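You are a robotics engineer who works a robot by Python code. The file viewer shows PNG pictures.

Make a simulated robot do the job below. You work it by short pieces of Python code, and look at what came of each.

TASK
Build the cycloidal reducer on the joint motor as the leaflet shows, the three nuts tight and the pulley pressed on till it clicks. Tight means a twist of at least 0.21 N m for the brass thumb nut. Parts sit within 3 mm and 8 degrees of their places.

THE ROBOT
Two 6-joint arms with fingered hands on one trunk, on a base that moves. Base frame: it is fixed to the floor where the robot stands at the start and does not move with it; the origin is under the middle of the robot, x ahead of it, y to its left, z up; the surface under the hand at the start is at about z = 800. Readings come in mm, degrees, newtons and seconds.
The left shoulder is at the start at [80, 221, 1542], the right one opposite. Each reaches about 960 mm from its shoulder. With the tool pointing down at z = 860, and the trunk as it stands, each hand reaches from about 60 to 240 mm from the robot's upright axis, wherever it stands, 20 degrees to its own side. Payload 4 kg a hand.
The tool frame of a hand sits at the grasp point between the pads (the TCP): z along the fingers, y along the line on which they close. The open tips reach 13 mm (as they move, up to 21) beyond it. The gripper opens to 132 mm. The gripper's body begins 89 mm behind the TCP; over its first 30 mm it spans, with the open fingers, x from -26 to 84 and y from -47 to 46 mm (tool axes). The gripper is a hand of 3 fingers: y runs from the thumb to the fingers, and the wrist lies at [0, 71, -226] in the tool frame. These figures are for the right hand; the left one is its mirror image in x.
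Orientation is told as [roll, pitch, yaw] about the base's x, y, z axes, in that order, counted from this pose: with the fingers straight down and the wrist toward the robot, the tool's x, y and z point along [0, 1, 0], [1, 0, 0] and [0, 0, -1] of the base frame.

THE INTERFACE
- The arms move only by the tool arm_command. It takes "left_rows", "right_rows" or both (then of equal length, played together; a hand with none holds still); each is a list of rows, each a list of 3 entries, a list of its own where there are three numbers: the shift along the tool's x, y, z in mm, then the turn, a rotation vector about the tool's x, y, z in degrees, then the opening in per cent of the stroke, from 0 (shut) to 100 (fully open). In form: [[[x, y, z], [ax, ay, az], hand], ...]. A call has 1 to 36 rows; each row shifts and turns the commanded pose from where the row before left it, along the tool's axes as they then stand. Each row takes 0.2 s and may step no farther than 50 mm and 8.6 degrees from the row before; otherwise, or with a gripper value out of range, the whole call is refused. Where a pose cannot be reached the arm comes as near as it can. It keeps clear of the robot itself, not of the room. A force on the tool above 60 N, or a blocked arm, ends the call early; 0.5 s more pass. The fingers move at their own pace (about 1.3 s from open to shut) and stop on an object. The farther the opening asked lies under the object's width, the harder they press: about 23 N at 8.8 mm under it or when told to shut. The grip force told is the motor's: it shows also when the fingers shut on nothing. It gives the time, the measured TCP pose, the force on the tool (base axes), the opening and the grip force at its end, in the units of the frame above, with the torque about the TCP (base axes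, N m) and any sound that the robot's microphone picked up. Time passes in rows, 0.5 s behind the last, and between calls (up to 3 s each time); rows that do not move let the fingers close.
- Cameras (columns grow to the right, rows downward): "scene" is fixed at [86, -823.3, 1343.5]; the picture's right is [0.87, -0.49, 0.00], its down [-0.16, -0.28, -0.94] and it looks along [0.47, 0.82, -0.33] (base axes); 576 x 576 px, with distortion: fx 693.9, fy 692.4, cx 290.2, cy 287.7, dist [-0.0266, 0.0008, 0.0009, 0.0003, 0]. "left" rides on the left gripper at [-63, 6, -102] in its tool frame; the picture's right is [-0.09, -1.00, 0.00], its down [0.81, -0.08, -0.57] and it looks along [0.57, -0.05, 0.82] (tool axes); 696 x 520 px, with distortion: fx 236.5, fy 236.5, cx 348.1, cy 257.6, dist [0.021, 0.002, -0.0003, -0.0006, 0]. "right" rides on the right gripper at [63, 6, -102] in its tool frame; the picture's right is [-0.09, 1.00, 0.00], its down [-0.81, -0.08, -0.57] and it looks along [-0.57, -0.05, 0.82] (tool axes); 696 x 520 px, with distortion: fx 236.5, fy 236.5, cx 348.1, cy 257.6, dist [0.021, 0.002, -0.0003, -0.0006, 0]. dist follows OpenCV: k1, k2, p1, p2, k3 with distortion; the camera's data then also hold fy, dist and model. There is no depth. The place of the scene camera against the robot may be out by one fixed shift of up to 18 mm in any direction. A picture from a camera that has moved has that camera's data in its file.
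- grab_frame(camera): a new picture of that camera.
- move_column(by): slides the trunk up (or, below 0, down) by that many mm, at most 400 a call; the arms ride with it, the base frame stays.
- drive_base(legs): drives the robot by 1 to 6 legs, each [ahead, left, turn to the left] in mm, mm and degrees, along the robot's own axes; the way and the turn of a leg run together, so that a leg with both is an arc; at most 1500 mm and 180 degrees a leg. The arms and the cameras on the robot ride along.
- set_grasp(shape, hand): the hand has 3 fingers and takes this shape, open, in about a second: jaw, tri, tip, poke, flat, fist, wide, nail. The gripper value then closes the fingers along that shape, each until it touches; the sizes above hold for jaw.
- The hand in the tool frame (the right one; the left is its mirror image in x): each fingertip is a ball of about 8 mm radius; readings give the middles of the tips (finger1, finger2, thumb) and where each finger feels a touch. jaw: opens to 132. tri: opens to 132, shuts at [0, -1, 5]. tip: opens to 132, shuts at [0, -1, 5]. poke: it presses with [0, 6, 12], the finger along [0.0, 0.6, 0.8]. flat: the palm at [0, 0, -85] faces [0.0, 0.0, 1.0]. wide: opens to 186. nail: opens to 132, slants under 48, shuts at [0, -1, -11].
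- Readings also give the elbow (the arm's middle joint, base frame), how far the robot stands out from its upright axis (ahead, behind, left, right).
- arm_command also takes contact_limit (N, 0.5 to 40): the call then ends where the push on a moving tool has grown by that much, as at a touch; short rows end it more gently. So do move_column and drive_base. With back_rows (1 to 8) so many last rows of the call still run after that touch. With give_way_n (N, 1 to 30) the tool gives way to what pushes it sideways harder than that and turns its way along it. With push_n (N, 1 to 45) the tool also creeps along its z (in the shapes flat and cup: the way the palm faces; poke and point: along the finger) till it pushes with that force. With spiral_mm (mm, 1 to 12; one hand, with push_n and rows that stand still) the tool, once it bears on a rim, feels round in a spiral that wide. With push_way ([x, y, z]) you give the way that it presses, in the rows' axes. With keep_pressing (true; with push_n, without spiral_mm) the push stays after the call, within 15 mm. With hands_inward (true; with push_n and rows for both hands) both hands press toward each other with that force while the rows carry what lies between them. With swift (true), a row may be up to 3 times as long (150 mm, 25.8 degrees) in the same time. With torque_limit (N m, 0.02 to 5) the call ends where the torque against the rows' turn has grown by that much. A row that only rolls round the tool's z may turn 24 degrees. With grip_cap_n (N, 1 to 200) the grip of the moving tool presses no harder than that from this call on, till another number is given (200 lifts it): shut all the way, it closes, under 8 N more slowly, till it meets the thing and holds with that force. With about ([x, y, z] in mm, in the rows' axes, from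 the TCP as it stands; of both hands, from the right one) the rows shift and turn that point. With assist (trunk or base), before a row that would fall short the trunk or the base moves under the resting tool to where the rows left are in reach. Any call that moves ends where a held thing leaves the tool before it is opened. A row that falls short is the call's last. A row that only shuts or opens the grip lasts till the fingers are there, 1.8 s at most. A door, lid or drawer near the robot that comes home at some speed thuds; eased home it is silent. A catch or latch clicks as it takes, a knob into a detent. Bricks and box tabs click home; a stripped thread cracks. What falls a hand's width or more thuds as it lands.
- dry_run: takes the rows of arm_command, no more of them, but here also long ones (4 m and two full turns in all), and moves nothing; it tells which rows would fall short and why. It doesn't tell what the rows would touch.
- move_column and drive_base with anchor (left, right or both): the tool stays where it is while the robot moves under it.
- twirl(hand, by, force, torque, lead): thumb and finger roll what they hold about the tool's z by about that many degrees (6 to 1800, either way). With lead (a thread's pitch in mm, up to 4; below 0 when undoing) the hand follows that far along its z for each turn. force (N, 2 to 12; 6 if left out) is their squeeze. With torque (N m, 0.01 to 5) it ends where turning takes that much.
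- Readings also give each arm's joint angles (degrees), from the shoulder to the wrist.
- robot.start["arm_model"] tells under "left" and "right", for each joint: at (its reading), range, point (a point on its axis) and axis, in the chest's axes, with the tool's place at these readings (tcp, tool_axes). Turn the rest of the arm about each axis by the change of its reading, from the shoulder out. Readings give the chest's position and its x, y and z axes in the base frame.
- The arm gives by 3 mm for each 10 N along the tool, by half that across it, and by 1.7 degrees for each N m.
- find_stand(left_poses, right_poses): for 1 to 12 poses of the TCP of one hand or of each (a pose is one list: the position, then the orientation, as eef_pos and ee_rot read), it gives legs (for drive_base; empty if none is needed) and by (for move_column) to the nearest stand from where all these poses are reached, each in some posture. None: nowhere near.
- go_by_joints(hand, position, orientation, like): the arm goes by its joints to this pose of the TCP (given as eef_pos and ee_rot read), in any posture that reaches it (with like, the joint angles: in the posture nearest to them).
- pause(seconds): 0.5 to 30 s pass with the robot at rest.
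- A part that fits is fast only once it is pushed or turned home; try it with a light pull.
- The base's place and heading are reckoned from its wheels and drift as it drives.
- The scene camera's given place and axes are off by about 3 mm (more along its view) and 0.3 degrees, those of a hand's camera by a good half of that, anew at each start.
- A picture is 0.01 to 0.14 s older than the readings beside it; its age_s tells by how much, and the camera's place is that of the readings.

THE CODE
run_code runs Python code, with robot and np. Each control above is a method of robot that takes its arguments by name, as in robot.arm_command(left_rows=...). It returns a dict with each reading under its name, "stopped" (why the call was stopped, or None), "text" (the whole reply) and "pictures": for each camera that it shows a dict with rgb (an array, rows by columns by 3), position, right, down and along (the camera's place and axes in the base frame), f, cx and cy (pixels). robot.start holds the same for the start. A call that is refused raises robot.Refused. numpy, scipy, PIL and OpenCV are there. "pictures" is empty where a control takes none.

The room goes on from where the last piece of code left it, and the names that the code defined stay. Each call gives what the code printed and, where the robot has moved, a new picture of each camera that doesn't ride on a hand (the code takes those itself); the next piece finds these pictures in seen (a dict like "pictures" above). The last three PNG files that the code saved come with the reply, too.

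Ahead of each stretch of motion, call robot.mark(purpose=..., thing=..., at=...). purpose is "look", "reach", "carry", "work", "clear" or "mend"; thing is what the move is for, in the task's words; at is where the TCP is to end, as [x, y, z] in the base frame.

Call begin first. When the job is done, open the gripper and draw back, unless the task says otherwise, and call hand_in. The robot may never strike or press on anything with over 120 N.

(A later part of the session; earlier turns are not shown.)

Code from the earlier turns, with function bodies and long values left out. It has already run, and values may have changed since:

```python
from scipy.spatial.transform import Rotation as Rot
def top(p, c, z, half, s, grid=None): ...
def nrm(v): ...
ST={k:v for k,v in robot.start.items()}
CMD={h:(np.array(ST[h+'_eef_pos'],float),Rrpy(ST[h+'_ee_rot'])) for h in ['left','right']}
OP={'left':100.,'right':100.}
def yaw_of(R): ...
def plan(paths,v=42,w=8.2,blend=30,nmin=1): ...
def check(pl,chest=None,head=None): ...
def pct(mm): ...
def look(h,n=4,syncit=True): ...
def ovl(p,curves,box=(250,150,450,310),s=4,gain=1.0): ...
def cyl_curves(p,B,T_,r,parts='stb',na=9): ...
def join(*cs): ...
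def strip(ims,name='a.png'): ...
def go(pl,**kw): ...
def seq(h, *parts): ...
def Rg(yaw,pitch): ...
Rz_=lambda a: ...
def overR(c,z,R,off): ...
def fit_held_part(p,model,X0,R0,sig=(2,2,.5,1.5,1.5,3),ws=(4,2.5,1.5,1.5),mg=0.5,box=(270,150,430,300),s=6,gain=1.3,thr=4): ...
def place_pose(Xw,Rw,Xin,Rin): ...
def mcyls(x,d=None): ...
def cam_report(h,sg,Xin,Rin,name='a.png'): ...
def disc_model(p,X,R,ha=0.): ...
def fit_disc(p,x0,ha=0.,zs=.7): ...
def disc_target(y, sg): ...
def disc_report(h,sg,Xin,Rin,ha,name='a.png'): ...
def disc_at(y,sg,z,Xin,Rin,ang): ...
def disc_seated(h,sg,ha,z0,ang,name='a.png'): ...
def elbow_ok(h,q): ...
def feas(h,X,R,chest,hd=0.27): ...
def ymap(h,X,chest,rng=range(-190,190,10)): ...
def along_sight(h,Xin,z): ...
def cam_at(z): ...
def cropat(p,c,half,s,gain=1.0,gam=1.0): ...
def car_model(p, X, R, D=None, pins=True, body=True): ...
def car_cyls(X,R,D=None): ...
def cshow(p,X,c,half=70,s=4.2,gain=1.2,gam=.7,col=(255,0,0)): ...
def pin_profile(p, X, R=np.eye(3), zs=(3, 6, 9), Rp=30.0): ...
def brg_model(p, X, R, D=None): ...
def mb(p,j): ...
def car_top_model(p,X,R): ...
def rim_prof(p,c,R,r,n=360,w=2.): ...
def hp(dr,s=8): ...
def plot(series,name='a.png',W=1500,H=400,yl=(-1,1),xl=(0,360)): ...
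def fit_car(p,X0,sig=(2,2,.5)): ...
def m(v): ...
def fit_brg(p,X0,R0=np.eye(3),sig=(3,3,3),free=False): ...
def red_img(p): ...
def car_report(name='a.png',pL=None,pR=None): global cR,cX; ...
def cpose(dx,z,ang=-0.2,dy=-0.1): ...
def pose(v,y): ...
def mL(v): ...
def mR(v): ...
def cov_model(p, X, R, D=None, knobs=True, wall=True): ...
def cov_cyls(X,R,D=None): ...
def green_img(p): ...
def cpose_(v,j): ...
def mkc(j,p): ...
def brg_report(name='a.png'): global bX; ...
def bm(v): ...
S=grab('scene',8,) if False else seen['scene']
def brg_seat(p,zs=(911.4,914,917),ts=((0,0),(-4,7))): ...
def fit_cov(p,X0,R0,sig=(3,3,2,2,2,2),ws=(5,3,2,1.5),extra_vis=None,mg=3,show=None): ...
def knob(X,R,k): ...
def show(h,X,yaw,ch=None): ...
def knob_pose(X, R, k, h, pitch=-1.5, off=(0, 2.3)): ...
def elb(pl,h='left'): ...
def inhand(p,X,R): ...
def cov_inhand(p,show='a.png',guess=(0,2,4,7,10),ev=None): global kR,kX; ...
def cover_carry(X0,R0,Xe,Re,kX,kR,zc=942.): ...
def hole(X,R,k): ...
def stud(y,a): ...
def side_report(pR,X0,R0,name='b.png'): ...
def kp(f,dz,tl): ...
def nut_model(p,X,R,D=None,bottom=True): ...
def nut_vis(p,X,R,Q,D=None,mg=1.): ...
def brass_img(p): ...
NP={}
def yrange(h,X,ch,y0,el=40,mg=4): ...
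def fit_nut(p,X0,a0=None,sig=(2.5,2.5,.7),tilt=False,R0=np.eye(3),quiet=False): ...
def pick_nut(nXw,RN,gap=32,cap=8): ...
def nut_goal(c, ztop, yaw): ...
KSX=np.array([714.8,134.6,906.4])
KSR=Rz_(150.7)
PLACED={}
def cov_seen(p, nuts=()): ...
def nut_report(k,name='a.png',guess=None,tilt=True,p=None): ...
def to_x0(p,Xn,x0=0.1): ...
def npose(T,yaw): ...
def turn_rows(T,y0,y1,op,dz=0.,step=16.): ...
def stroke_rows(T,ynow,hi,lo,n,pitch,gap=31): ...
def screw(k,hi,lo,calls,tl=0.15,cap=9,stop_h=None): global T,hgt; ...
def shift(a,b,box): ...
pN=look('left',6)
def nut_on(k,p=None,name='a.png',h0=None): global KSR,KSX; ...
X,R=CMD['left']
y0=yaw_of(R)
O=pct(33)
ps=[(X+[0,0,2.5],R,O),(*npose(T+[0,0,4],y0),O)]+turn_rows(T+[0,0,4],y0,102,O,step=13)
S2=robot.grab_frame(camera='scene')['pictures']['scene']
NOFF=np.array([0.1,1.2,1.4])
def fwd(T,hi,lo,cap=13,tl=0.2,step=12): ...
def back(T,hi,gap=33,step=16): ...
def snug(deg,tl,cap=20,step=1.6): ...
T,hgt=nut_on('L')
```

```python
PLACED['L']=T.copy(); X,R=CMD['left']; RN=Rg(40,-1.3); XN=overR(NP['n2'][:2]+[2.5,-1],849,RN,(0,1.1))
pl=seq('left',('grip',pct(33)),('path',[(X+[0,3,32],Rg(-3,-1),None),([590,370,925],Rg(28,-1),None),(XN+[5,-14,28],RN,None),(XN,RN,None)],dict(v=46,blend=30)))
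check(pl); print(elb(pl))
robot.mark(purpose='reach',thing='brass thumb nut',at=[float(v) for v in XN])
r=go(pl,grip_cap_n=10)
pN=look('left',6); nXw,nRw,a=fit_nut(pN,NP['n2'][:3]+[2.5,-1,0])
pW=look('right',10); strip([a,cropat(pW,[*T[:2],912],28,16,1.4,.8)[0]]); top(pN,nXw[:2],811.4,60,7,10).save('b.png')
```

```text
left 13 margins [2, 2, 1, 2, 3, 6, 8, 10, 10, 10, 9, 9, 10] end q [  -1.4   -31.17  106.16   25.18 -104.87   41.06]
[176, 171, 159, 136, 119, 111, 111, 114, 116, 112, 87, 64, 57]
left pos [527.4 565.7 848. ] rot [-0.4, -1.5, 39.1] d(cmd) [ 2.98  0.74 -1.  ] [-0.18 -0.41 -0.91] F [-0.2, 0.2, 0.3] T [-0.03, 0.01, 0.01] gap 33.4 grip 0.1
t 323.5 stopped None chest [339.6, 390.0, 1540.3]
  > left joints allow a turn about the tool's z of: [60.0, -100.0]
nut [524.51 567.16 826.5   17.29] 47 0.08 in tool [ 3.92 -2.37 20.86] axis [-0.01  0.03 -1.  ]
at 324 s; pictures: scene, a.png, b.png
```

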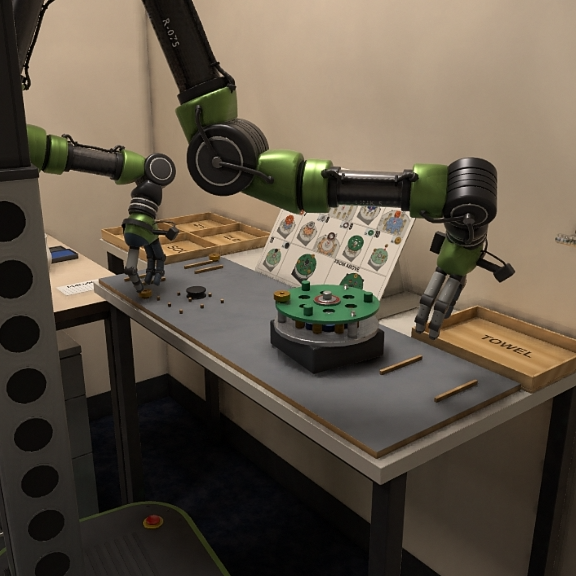

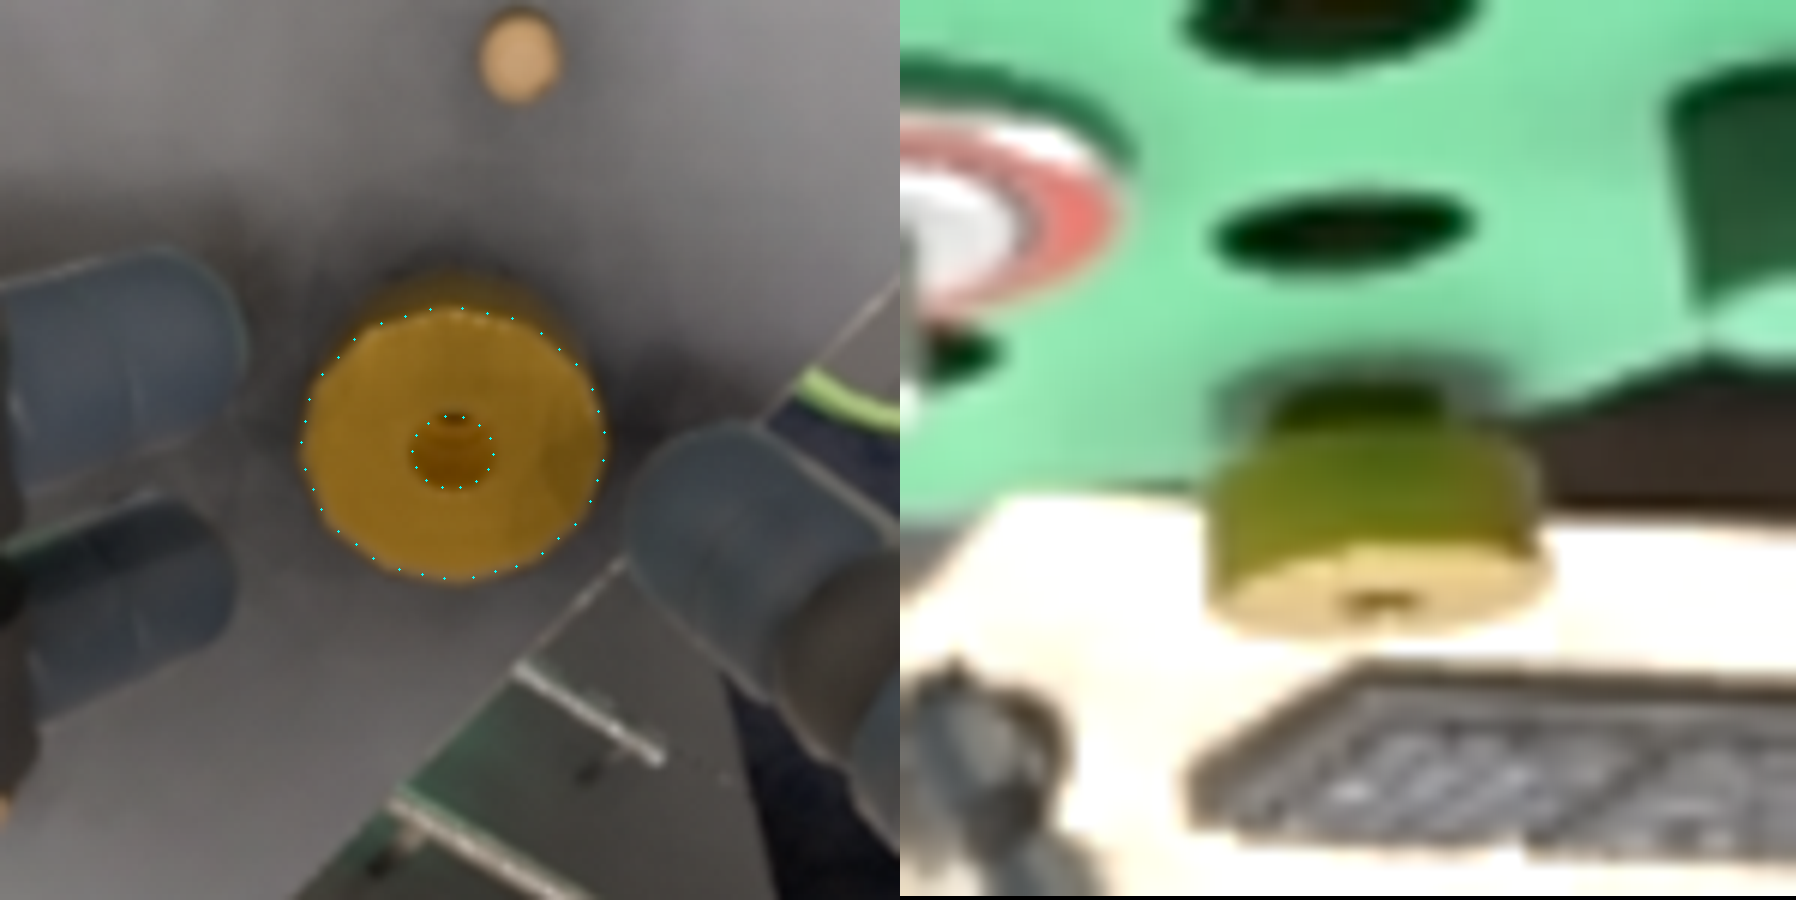

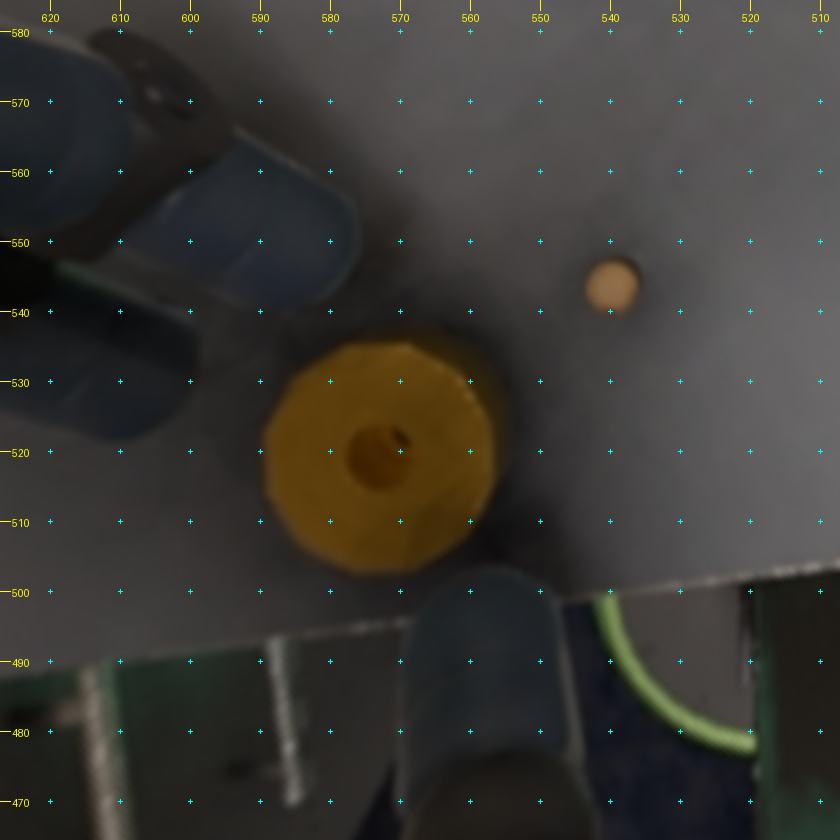

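```python
pN,nXw,nRw=pick_nut(nXw,RN,gap=33)
nX=to_x0(pN,nXw); nR=pN['R'].T@Rz_(17.3); print(nX)
```

```text
left pos [524.1 564.5 827.5] rot [0.2, -1.3, 40.2] d(cmd) [ 0.51 -1.89  0.  ] [0.15 0.13 0.2 ] F [0.5, -0.1, 0.5] T [0.01, 0.02, -0.01] gap 33.4 grip 0.1
t 324.9 stopped None chest [339.6, 390.0, 1540.3]
  > left joints allow a turn about the tool's z of: [230.0, -100.0]
left pos [524.  564.6 827.1] rot [0.2, -1.3, 40.2] d(cmd) [ 0.41 -1.79 -0.4 ] [0.15 0.13 0.2 ] F [0.8, 0.1, 0.6] T [-0.04, -0.03, 0.01] gap 21.9 grip 7.8
t 326.1 stopped None chest [339.7, 390.0, 1540.2]
  > left joints allow a turn about the tool's z of: [230.0, -100.0]
nut [524.64 567.45 827.34  19.22  -1.03   1.05] 50 0.11 in tool [ 1.45  1.53 -0.14] axis [ 0.01  0.05 -1.  ]
[[-11.2, 18.1, 5.1], [12.5, 18.4, 4.8], [-0.4, -20.4, 3.5]] [[-7.9, 13.0, 4.8], [8.3, 12.7, 4.6], [-1.5, -14.5, 3.7]]
[ 0.1   1.63 -2.33]
at 326 s; pictures: scene, a.png
```

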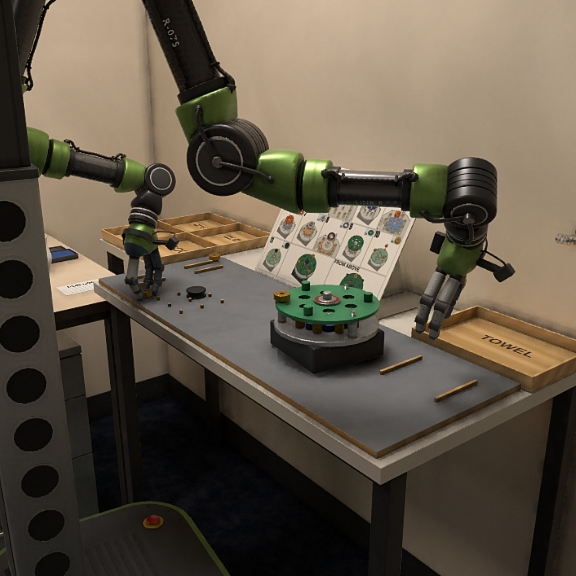

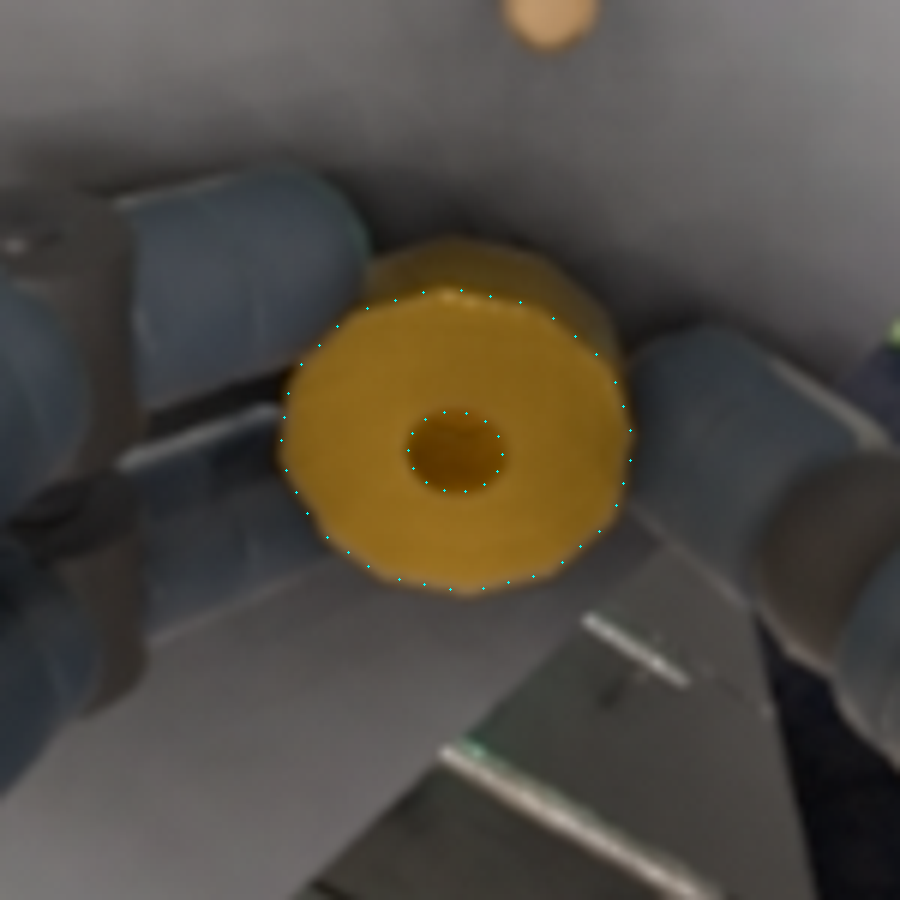

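```python
def to_z(p,Xn,z0):
    c=p['R'].T@(p['position']-p['X']); t=p['R'].T@(Xn-p['X']); return c+(t-c)*(z0-c[2])/(t[2]-c[2])
nX=to_z(pN,nXw,0.2); print(nX)
KSX=np.array([718.7,133.4,906.4]); KSR=Rz_(150.75)
hF=hole(KSX,KSR,2); XG,RG=nut_goal(hF,932.8,113); X,R=CMD['left']
pl=plan({'left':[(X+[3,-3,45],None,None),([680,350,945],Rg(75,-1.5),None),(XG+[-6,9,18],RG,None),(XG,RG,None)]},v=44,blend=25); check(pl); print(elb(pl))
robot.mark(purpose='carry',thing='brass thumb nut',at=[float(v) for v in XG-[0,0,6]])
r=go(pl)
def nut_hover(k,z0=0.3):
    global nX,KSX,KSR
    p,Xn,Rn,H=nut_report(k); nX=to_z(p,Xn,z0); w=p['X']+p['R']@nX
    print('in tool',nX,'nut-hole',(w-H)[:2],'top over cover',w[2]-H[2],ST['left_fingertips']); return p,w,H
pN,nXw,hF=nut_hover('F')
pW=look('right',8); cropat(pW,[*hF[:2],920],40,12,1.1,.9)[0].save('b.png')
```

```text
[1.67 1.52 0.2 ]
left 14 margins [9, 9, 13, 17, 21, 25, 28, 32, 38, 41, 32, 22, 16, 17] end q [-47.48  21.6   66.85  15.89 -52.65 154.69]
[59, 75, 89, 100, 102, 104, 107, 112, 118, 128, 141, 157, 172, 178]
left pos [789.8 171.8 933.8] rot [0.5, -1.3, 113.1] d(cmd) [ 1.29 -1.12  0.84] [-0.09  0.3   0.12] F [-0.1, -0.9, -0.8] T [0.0, 0.01, 0.05] gap 21.3 grip 8.3
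t 329.8 stopped None chest [342.1, 388.5, 1540.1]
  > left joints allow a turn about the tool's z of: [90.0, -10.0]
nut [786.68 172.49 931.93   2.46  -0.67  -0.75] 48 0.14 in tool [2.39 1.45 1.96] axis [ 0.02  0.04 -1.  ]
cover [719.58 134.56 907.57] 147 0.15 | nut-hole [-0.59 -2.31] foot-hole [-0.39 -2.49  8.97] nut top over cover 24.36
in tool [1.37 1.53 0.3 ] nut-hole [ 0.35 -1.86] top over cover 26.017880588333924 [[-11.2, 18.1, 5.1], [12.5, 18.4, 4.8], [-0.4, -20.4, 3.5]]
at 330 s; pictures: scene, a.png, b.png
```

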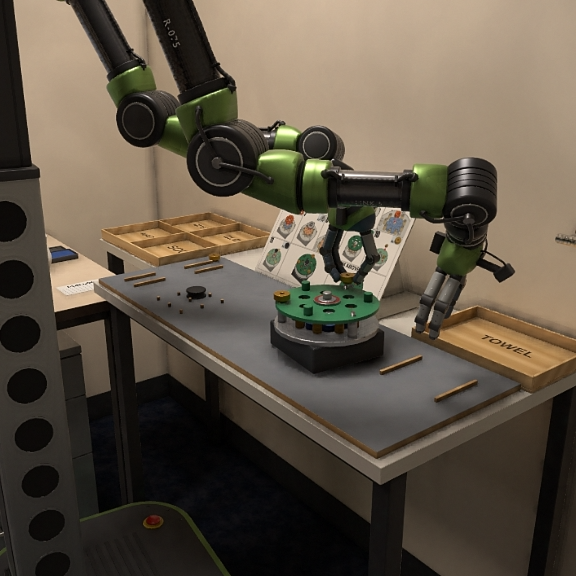

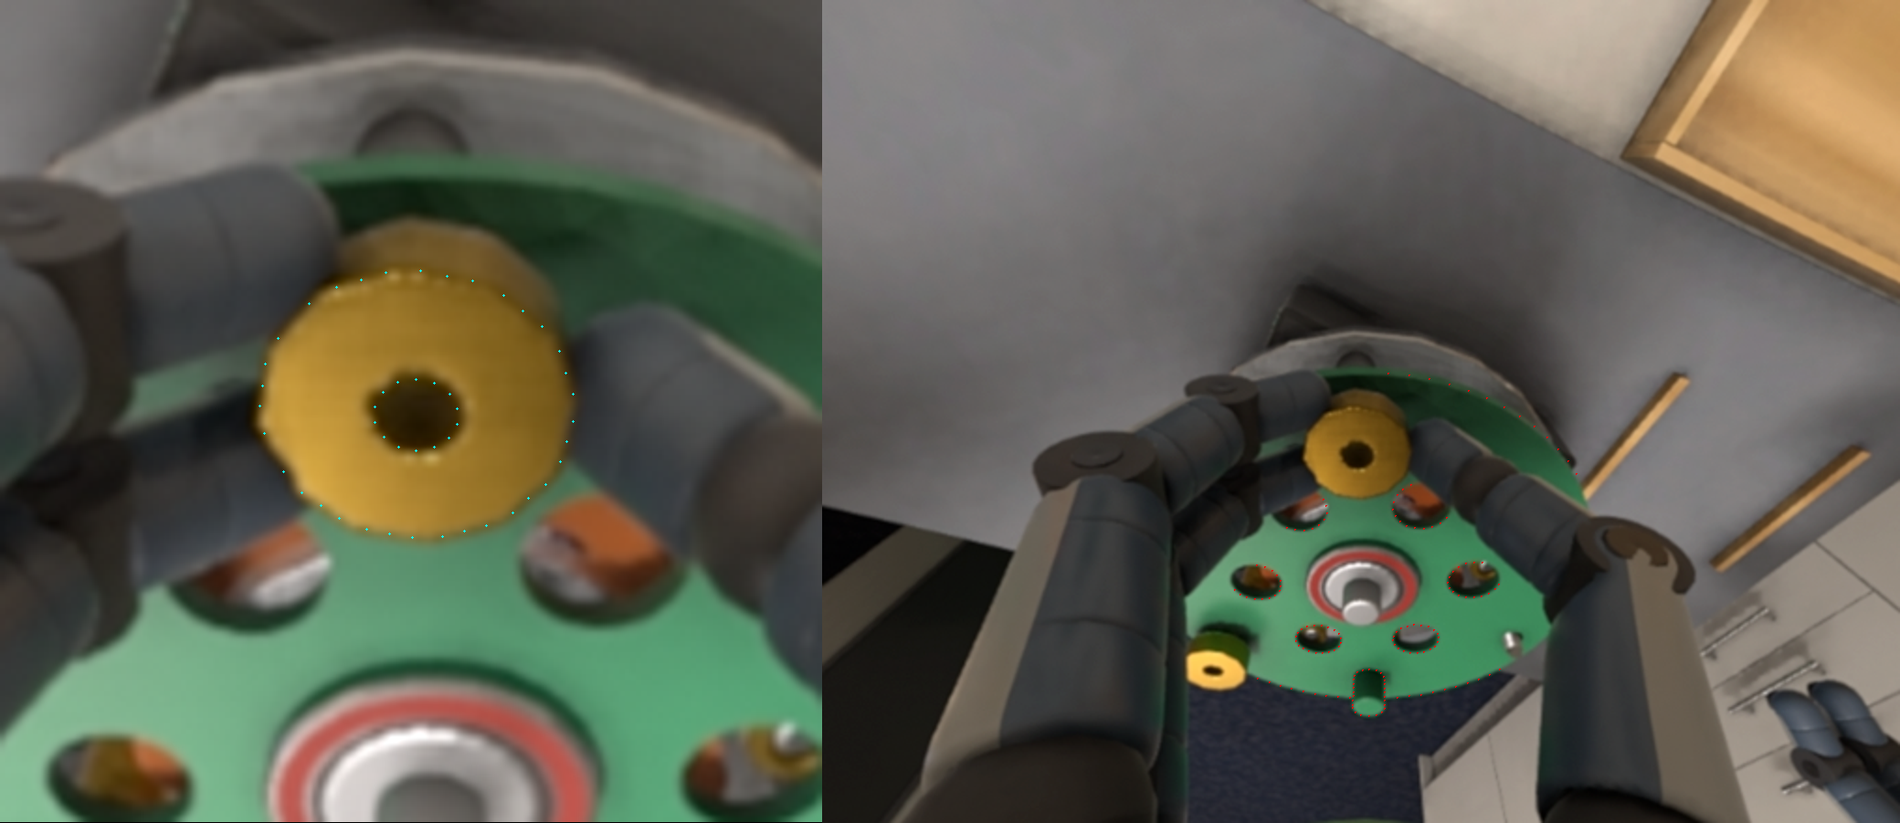

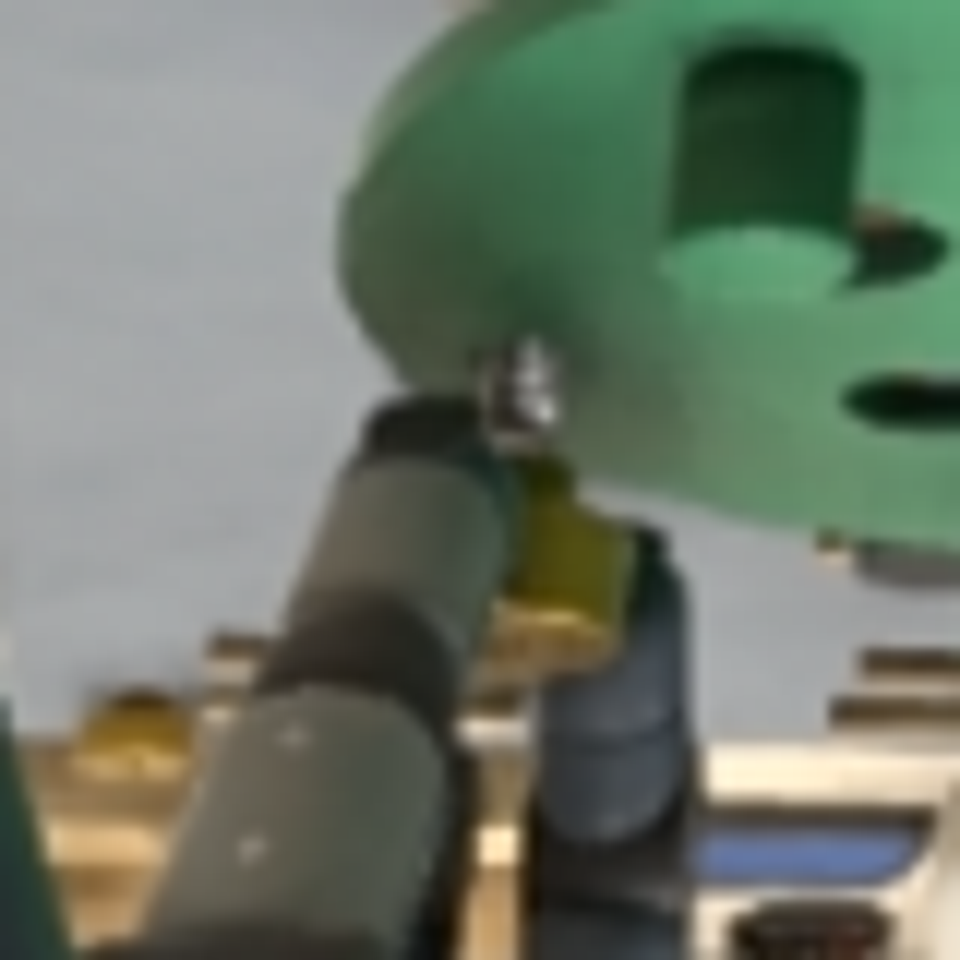

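```python
def side_nut(pW,k,rel,name='b.png'):
    X,R,H,inf,Q=cov_seen(pW,list(PLACED.values())); Tn=H[k]+rel
    c=join(cyl_curves(pW,Tn-[0,0,9.7],Tn,14.8,'stbn',10),cyl_curves(pW,Tn-[0,0,15.6],Tn-[0,0,9.7],8,'sb',6),cyl_curves(pW,H[k],H[k]+[0,0,6],3.94,'s',6))
    print(X,inf['n'],inf['med']); cshow(pW,[(c[0],(255,0,0)),(Q,(0,255,255))],H[k]+[0,0,12],36,14,1.3,.8).save(name)
side_nut(pW,'F',nXw-hF)
```

```text
[719.5  134.47 907.19] 250 0.24
at 330 s; pictures: b.png
```

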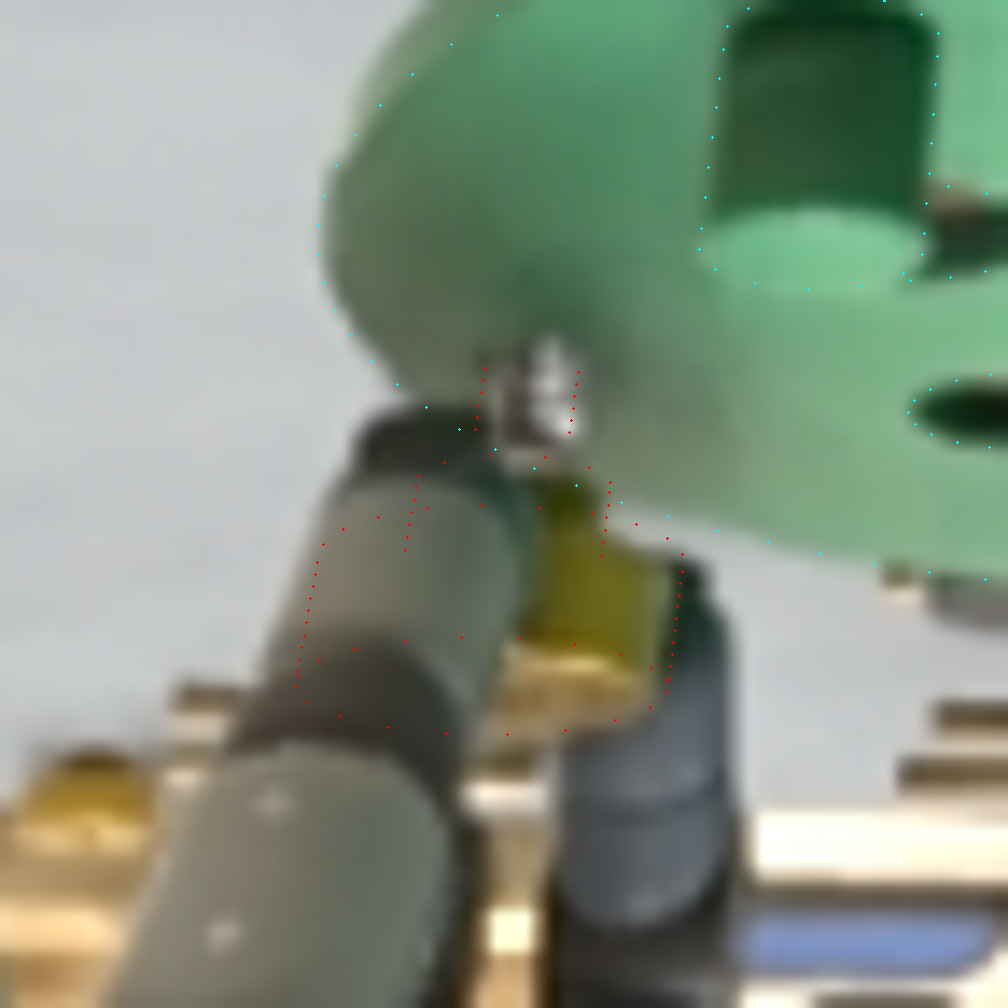

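```python
X,R=CMD['left']; d=np.array([-1.0,1.6,0])
ps=[(X+d*f+[0,0,-dz],R,0.) for f,dz in [(.5,.9),(1,2),(1,3),(1,3.9),(1,4.7),(1,5.5),(1,6.3),(1,7.1),(1,7.9),(1,8.7)]]
r=go({'left':ps},contact_limit=3)
pN,nXw,hF=nut_hover('F',z0=0.0)
pW=look('right',8); side_nut(pW,'F',nXw-hF)
```

```text
left pos [786.8 175.6 928. ] rot [0.5, -1.3, 113.1] d(cmd) [0. 0. 0.] [0. 0. 0.] F [-3.1, -0.4, -0.5] T [0.01, 0.0, 0.01] gap 21.1 grip 7.6
t 332.2 stopped stopped in row 10 (left hand): the force on the tool changed by as much as was asked; the commanded pose now lies on the row's line, as far along as the tool got chest [341.7, 388.1, 1540.1]
  > left joints allow a turn about the tool's z of: [90.0, -10.0]
  > stopped in row 10 (left hand): the force on the tool changed by as much as was asked; the commanded pose now lies on the row's line, as far along as the tool got
nut [784.   174.36 925.57   4.14   0.25   0.28] 48 0.2 in tool [2.98 0.94 2.2 ] axis [ 0.01  0.02 -1.  ]
cover [718.68 134.51 906.93] 154 0.23 | nut-hole [-2.32 -0.47] foot-hole [-2.39 -0.4   3.25] nut top over cover 18.65
in tool [1.62 1.05 0.  ] nut-hole [-1.07  0.13] top over cover 20.837568466211792 [[-11.9, 16.1, 5.2], [12.5, 18.4, 4.8], [-0.4, -20.4, 3.5]]
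[719.95 134.23 906.76] 245 0.14
at 332 s; pictures: scene, a.png, b.png
```

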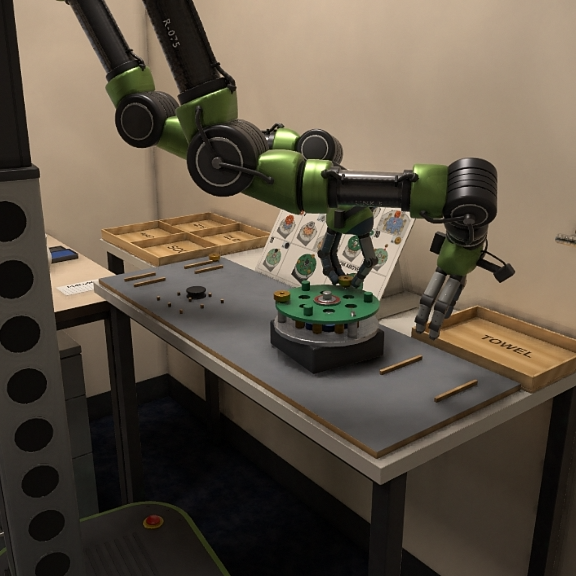

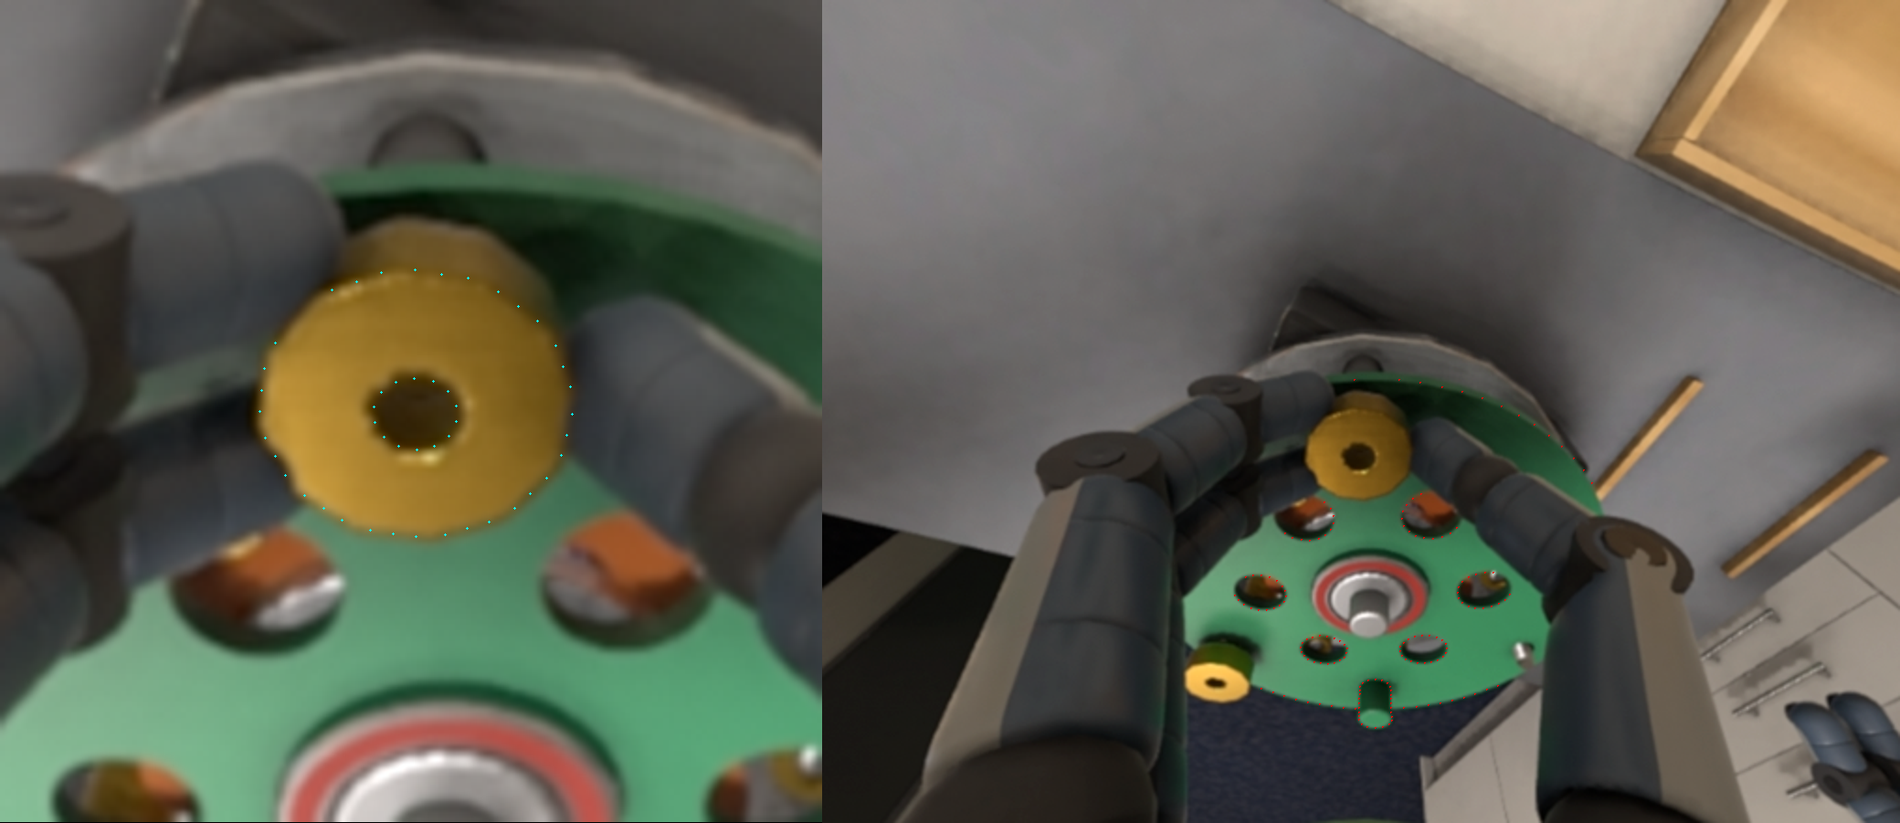

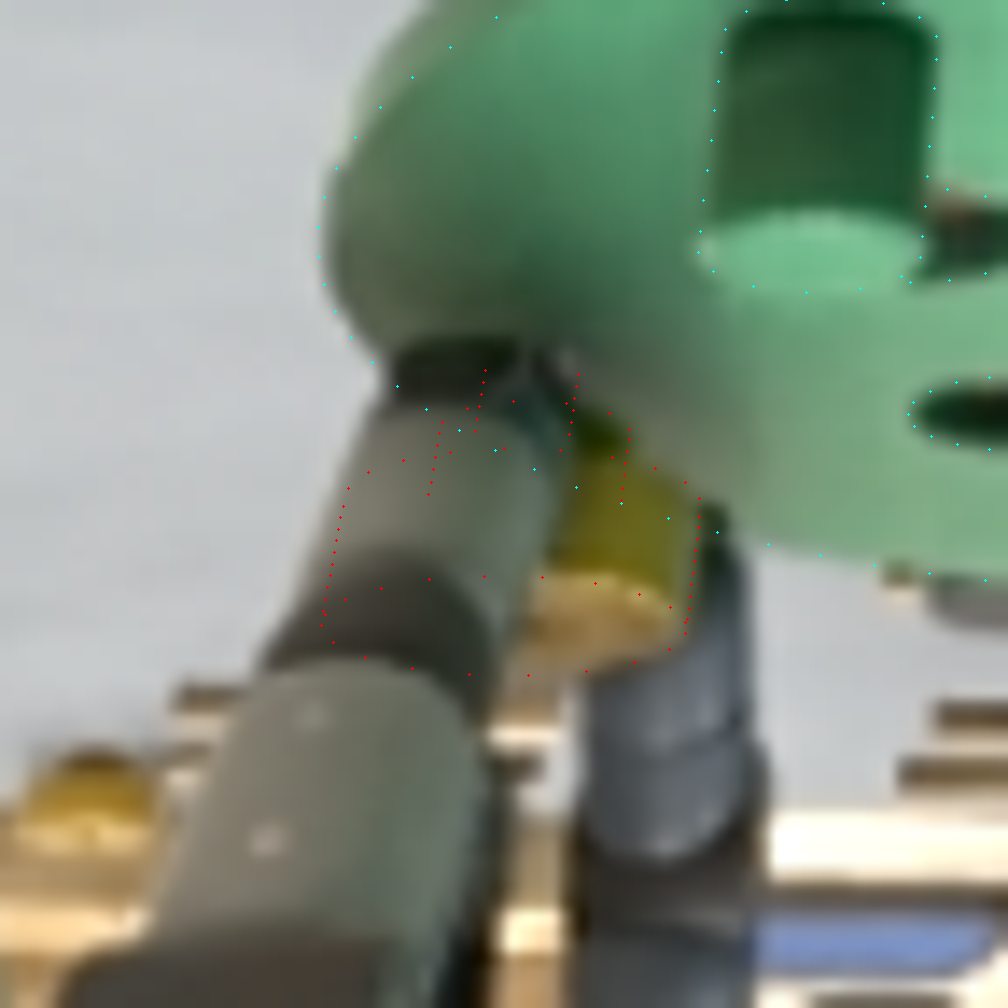

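```python
def first_turn(c,nX,lo,step=12,dz=-0.7):
    X,R=CMD['left']; y0=yaw_of(R); n=int(np.ceil((y0-lo)/step)); s=np.arange(1,n+1)/n; s=.7*s+.3*(.5-.5*np.cos(np.pi*s)); c0=X+R@nX; ps=[]
    for u in s:
        Ru=Rz_(-(y0-lo)*u)@R; cu=c0+(np.r_[c[:2],c0[2]]-c0)*min(1,u*3)+[0,0,dz*u]; ps.append((cu-Ru@nX,Ru,0.))
    ps.append((*ps[-1][:2],pct(33)))
    return go({'left':ps},swift=True,torque_limit=0.15)
robot.mark(purpose='work',thing='brass thumb nut',at=[float(v) for v in CMD['left'][0]-[0,0,5]])
r=first_turn(nXw+[-0.5,0,0],nX,14)
hgt=20.5; T,hgt=nut_on('F')
pW=look('right',8); side_nut(pW,'F',np.array([-0.7,0,hgt]))
```

```text
left pos [784.7 172.7 927.6] rot [0.1, -1.6, 14.2] d(cmd) [ 0.57 -0.44  0.57] [-0.27 -0.39  0.19] F [-0.9, -0.4, 0.5] T [0.0, 0.02, 0.03] gap 32.3 grip 0.1
t 335.9 stopped None chest [342.6, 388.0, 1540.1]
  > left joints allow a turn about the tool's z of: [0.0, -110.0]
nut top [786.05 174.41 927.63] miss [-0.66 -0.2 ] top over cover 21.19 angle mod 30 28.9 in tool [ 1.03  0.77 -0.56] cover [719.16 134.14 906.44] 150.92 178 0.23
[719.88 134.43 906.73] 243 0.23
at 336 s; pictures: scene, a.png, b.png
```

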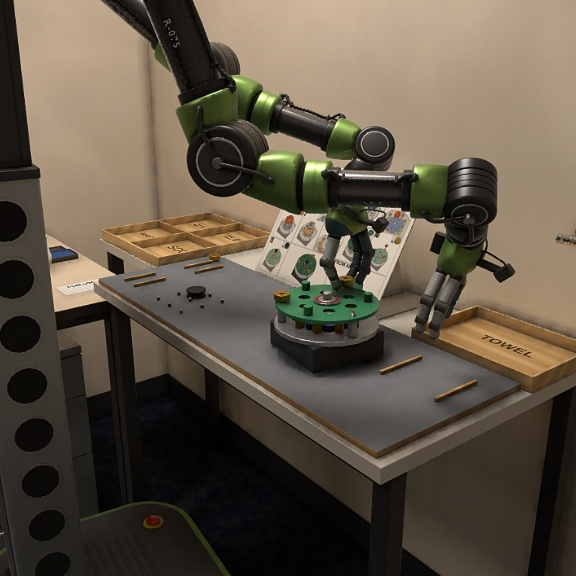

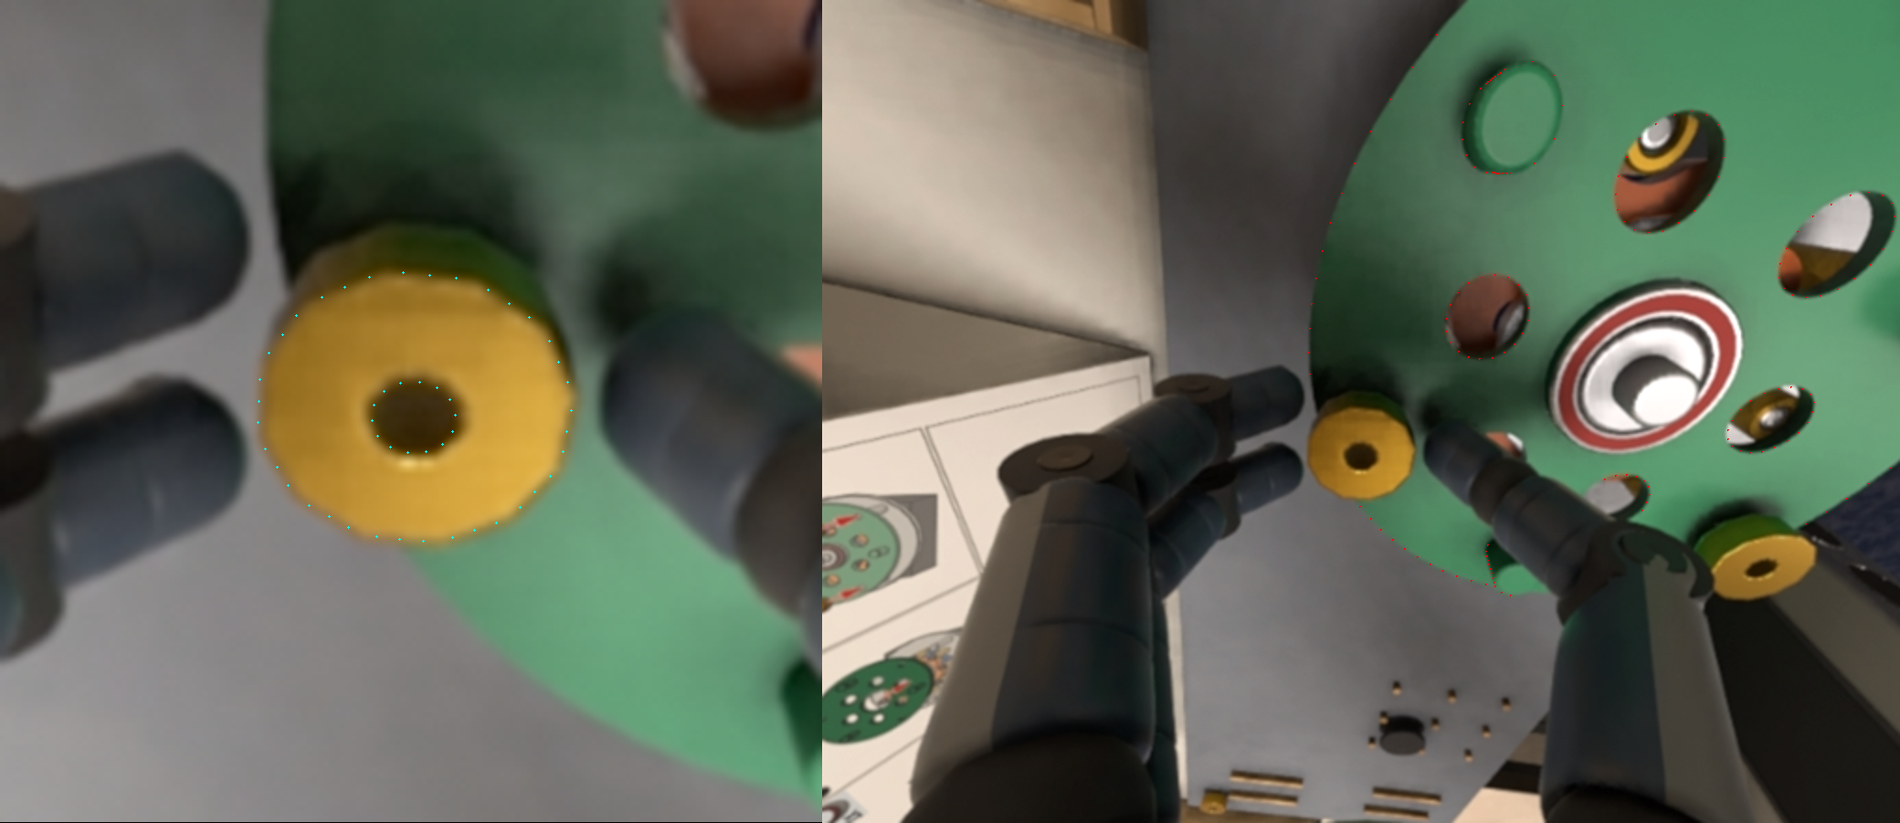

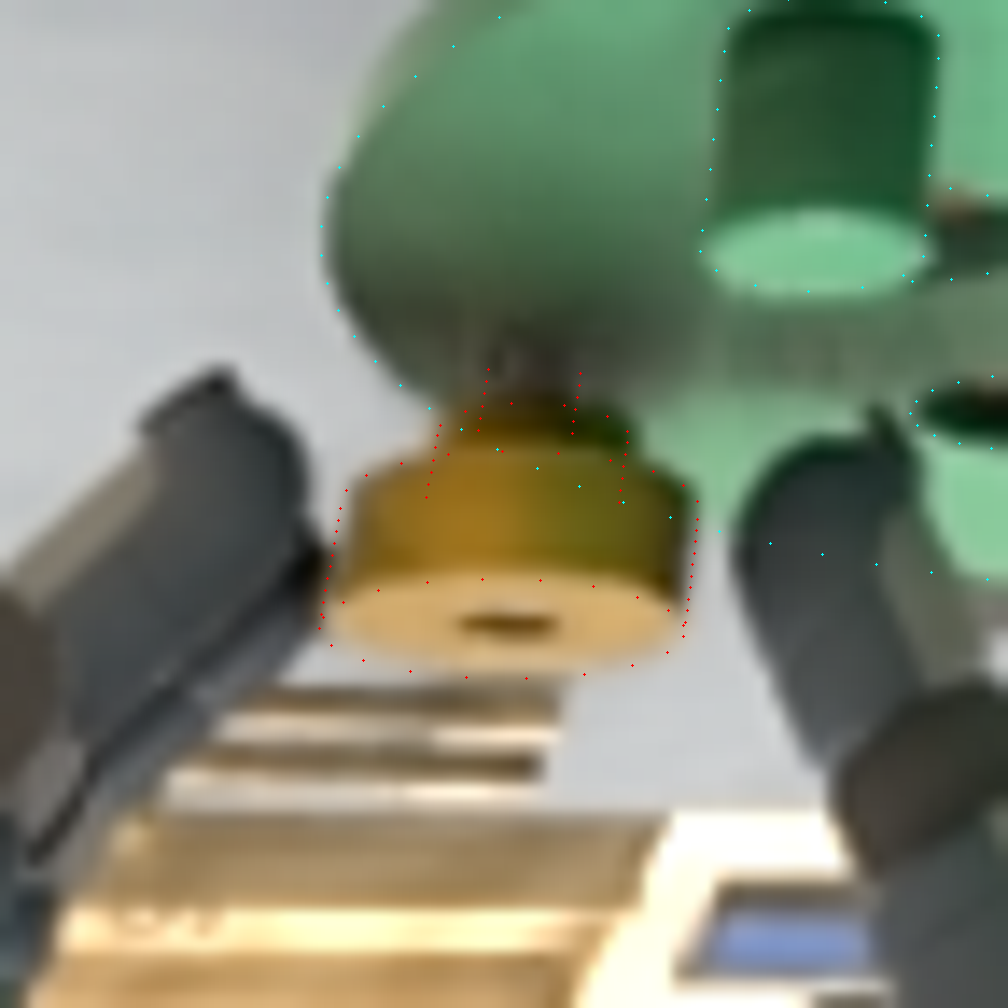

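```python
SOFF=np.array([-0.65,0,0])
def nut_on(k,p=None,name='a.png',h0=None):
    global KSX,KSR
    p=p or look('left',6); h0=hgt if h0 is None else h0
    g=hole(KSX,KSR,'LRF'.index(k)); oth=[v for kk,v in PLACED.items() if kk!=k]
    X,R,H,inf,Q=cov_seen(p,[g+[0,0,h0]]+oth); Hk=H[k]+SOFF
    Xn,Rn,a=fit_nut(p,Hk+[0,0,h0-.3]+1.5*nrm(Hk-p['position']),sig=(2.5,2.5,2.5),quiet=True)
    o=p['position']; d=Xn-o; t=((Hk-o)[:2]@d[:2])/(d[:2]@d[:2]); T=o+d*t; ang=Rot.from_matrix(Rn).as_euler('ZYX',degrees=True)[0]%30
    print('nut top',T,'miss',(T-Hk)[:2],'top over cover',round(T[2]-X[2],2),'angle mod 30',round(ang,1),'in tool',p['R'].T@(T-p['X']),'cover',X,round(Rot.from_matrix(R).as_euler('ZYX',degrees=True)[0],2),inf['n'],inf['med'])
    KSX=np.r_[X[:2],906.4]; KSR=R
    strip([a,ovl(p,[(Q,(255,0,0))],(60,0,636,440),2.05,1.2)],name)
    return T,T[2]-X[2]
def stroke_rows(T,ynow,hi,lo,n,pitch=1.25,gap=33,lift=3.5):
    ps=[]; T=np.array(T,float); O=pct(gap)
    for i in range(n):
        b=turn_rows(T,ynow,hi,O,step=17); m=len(b)
        ps+=[(x+[0,0,lift*(1 if j<m-2 else .7 if j<m-1 else 0)],r_,o) for j,(x,r_,o) in enumerate(b)]; ps+=[(*ps[-1][:2],0.)]
        dz=-pitch*(hi-lo)/360; ps+=turn_rows(T,hi,lo,0.,dz,step=15); T[2]+=dz; ps+=[(*ps[-1][:2],O)]; ynow=lo
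    return ps
def screw(k,hi,lo,calls,stop_h=17.3,tl=0.15,cap=9):
    global T,hgt
    for i in range(calls):
        ps=stroke_rows(T,yaw_of(CMD['left'][1]),hi,lo,2); assert len(ps)<=36
        r=go({'left':ps},swift=True,torque_limit=tl,grip_cap_n=cap)
        h0=hgt; T,hgt=nut_on(k,h0=hgt-.7)
        if r['stopped'] or hgt<stop_h or h0-hgt<0.25: break
    return r
T,hgt=nut_on('F')
r=screw('F',118,15,3)
```

```text
nut top [786.   174.59 927.33] miss [-0.05 -0.01] top over cover 20.91 angle mod 30 28.2 in tool [ 1.21  0.75 -0.27] cover [719.14 134.13 906.42] 150.92 178 0.21
left pos [783.  175.1 928.3] rot [0.1, -0.7, 14.9] d(cmd) [-1.85  0.93  0.3 ] [ 0.12 -0.07 -0.1 ] F [0.7, -0.7, -0.1] T [0.04, 0.01, 0.0] gap 32.2 grip 0.1
t 345.3 stopped None chest [342.4, 388.8, 1541.5]
  > left joints allow a turn about the tool's z of: [0.0, -110.0]
nut top [785.97 174.77 927.6 ] miss [-0.07 -0.02] top over cover 20.48 angle mod 30 23.9 in tool [-0.25  1.67  1.1 ] cover [719.11 134.36 907.11] 150.9 185 0.25
left pos [783.4 175.3 928.6] rot [0.0, -0.5, 15.2] d(cmd) [-1.42  0.94  0.33] [-0.03  0.1   0.2 ] F [0.1, 0.3, -0.3] T [0.01, -0.01, -0.04] gap 32.6 grip 0.0
t 354.2 stopped None chest [342.4, 388.9, 1541.5]
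  > left joints allow a turn about the tool's z of: [0.0, -110.0]
nut top [785.26 175.3  927.14] miss [-0.09 -0.03] top over cover 19.77 angle mod 30 29.1 in tool [0.13 0.96 1.17] cover [718.42 134.91 907.37] 150.88 182 0.24
left pos [783.3 175.4 926.5] rot [0.1, -0.6, 15.2] d(cmd) [-0.82  0.51 -1.32] [0.1  0.03 0.2 ] F [0.5, -0.4, -0.2] T [-0.02, -0.01, 0.0] gap 31.8 grip 0.1
t 363.5 stopped None chest [342.4, 388.9, 1541.5]
  > left joints allow a turn about the tool's z of: [0.0, -110.0]
nut top [785.75 175.08 925.66] miss [-0.06 -0.02] top over cover 18.96 angle mod 30 27.2 in tool [-0.19  1.16  1.01] cover [718.89 134.64 906.71] 150.91 181 0.14
at 364 s; pictures: scene, a.png
```

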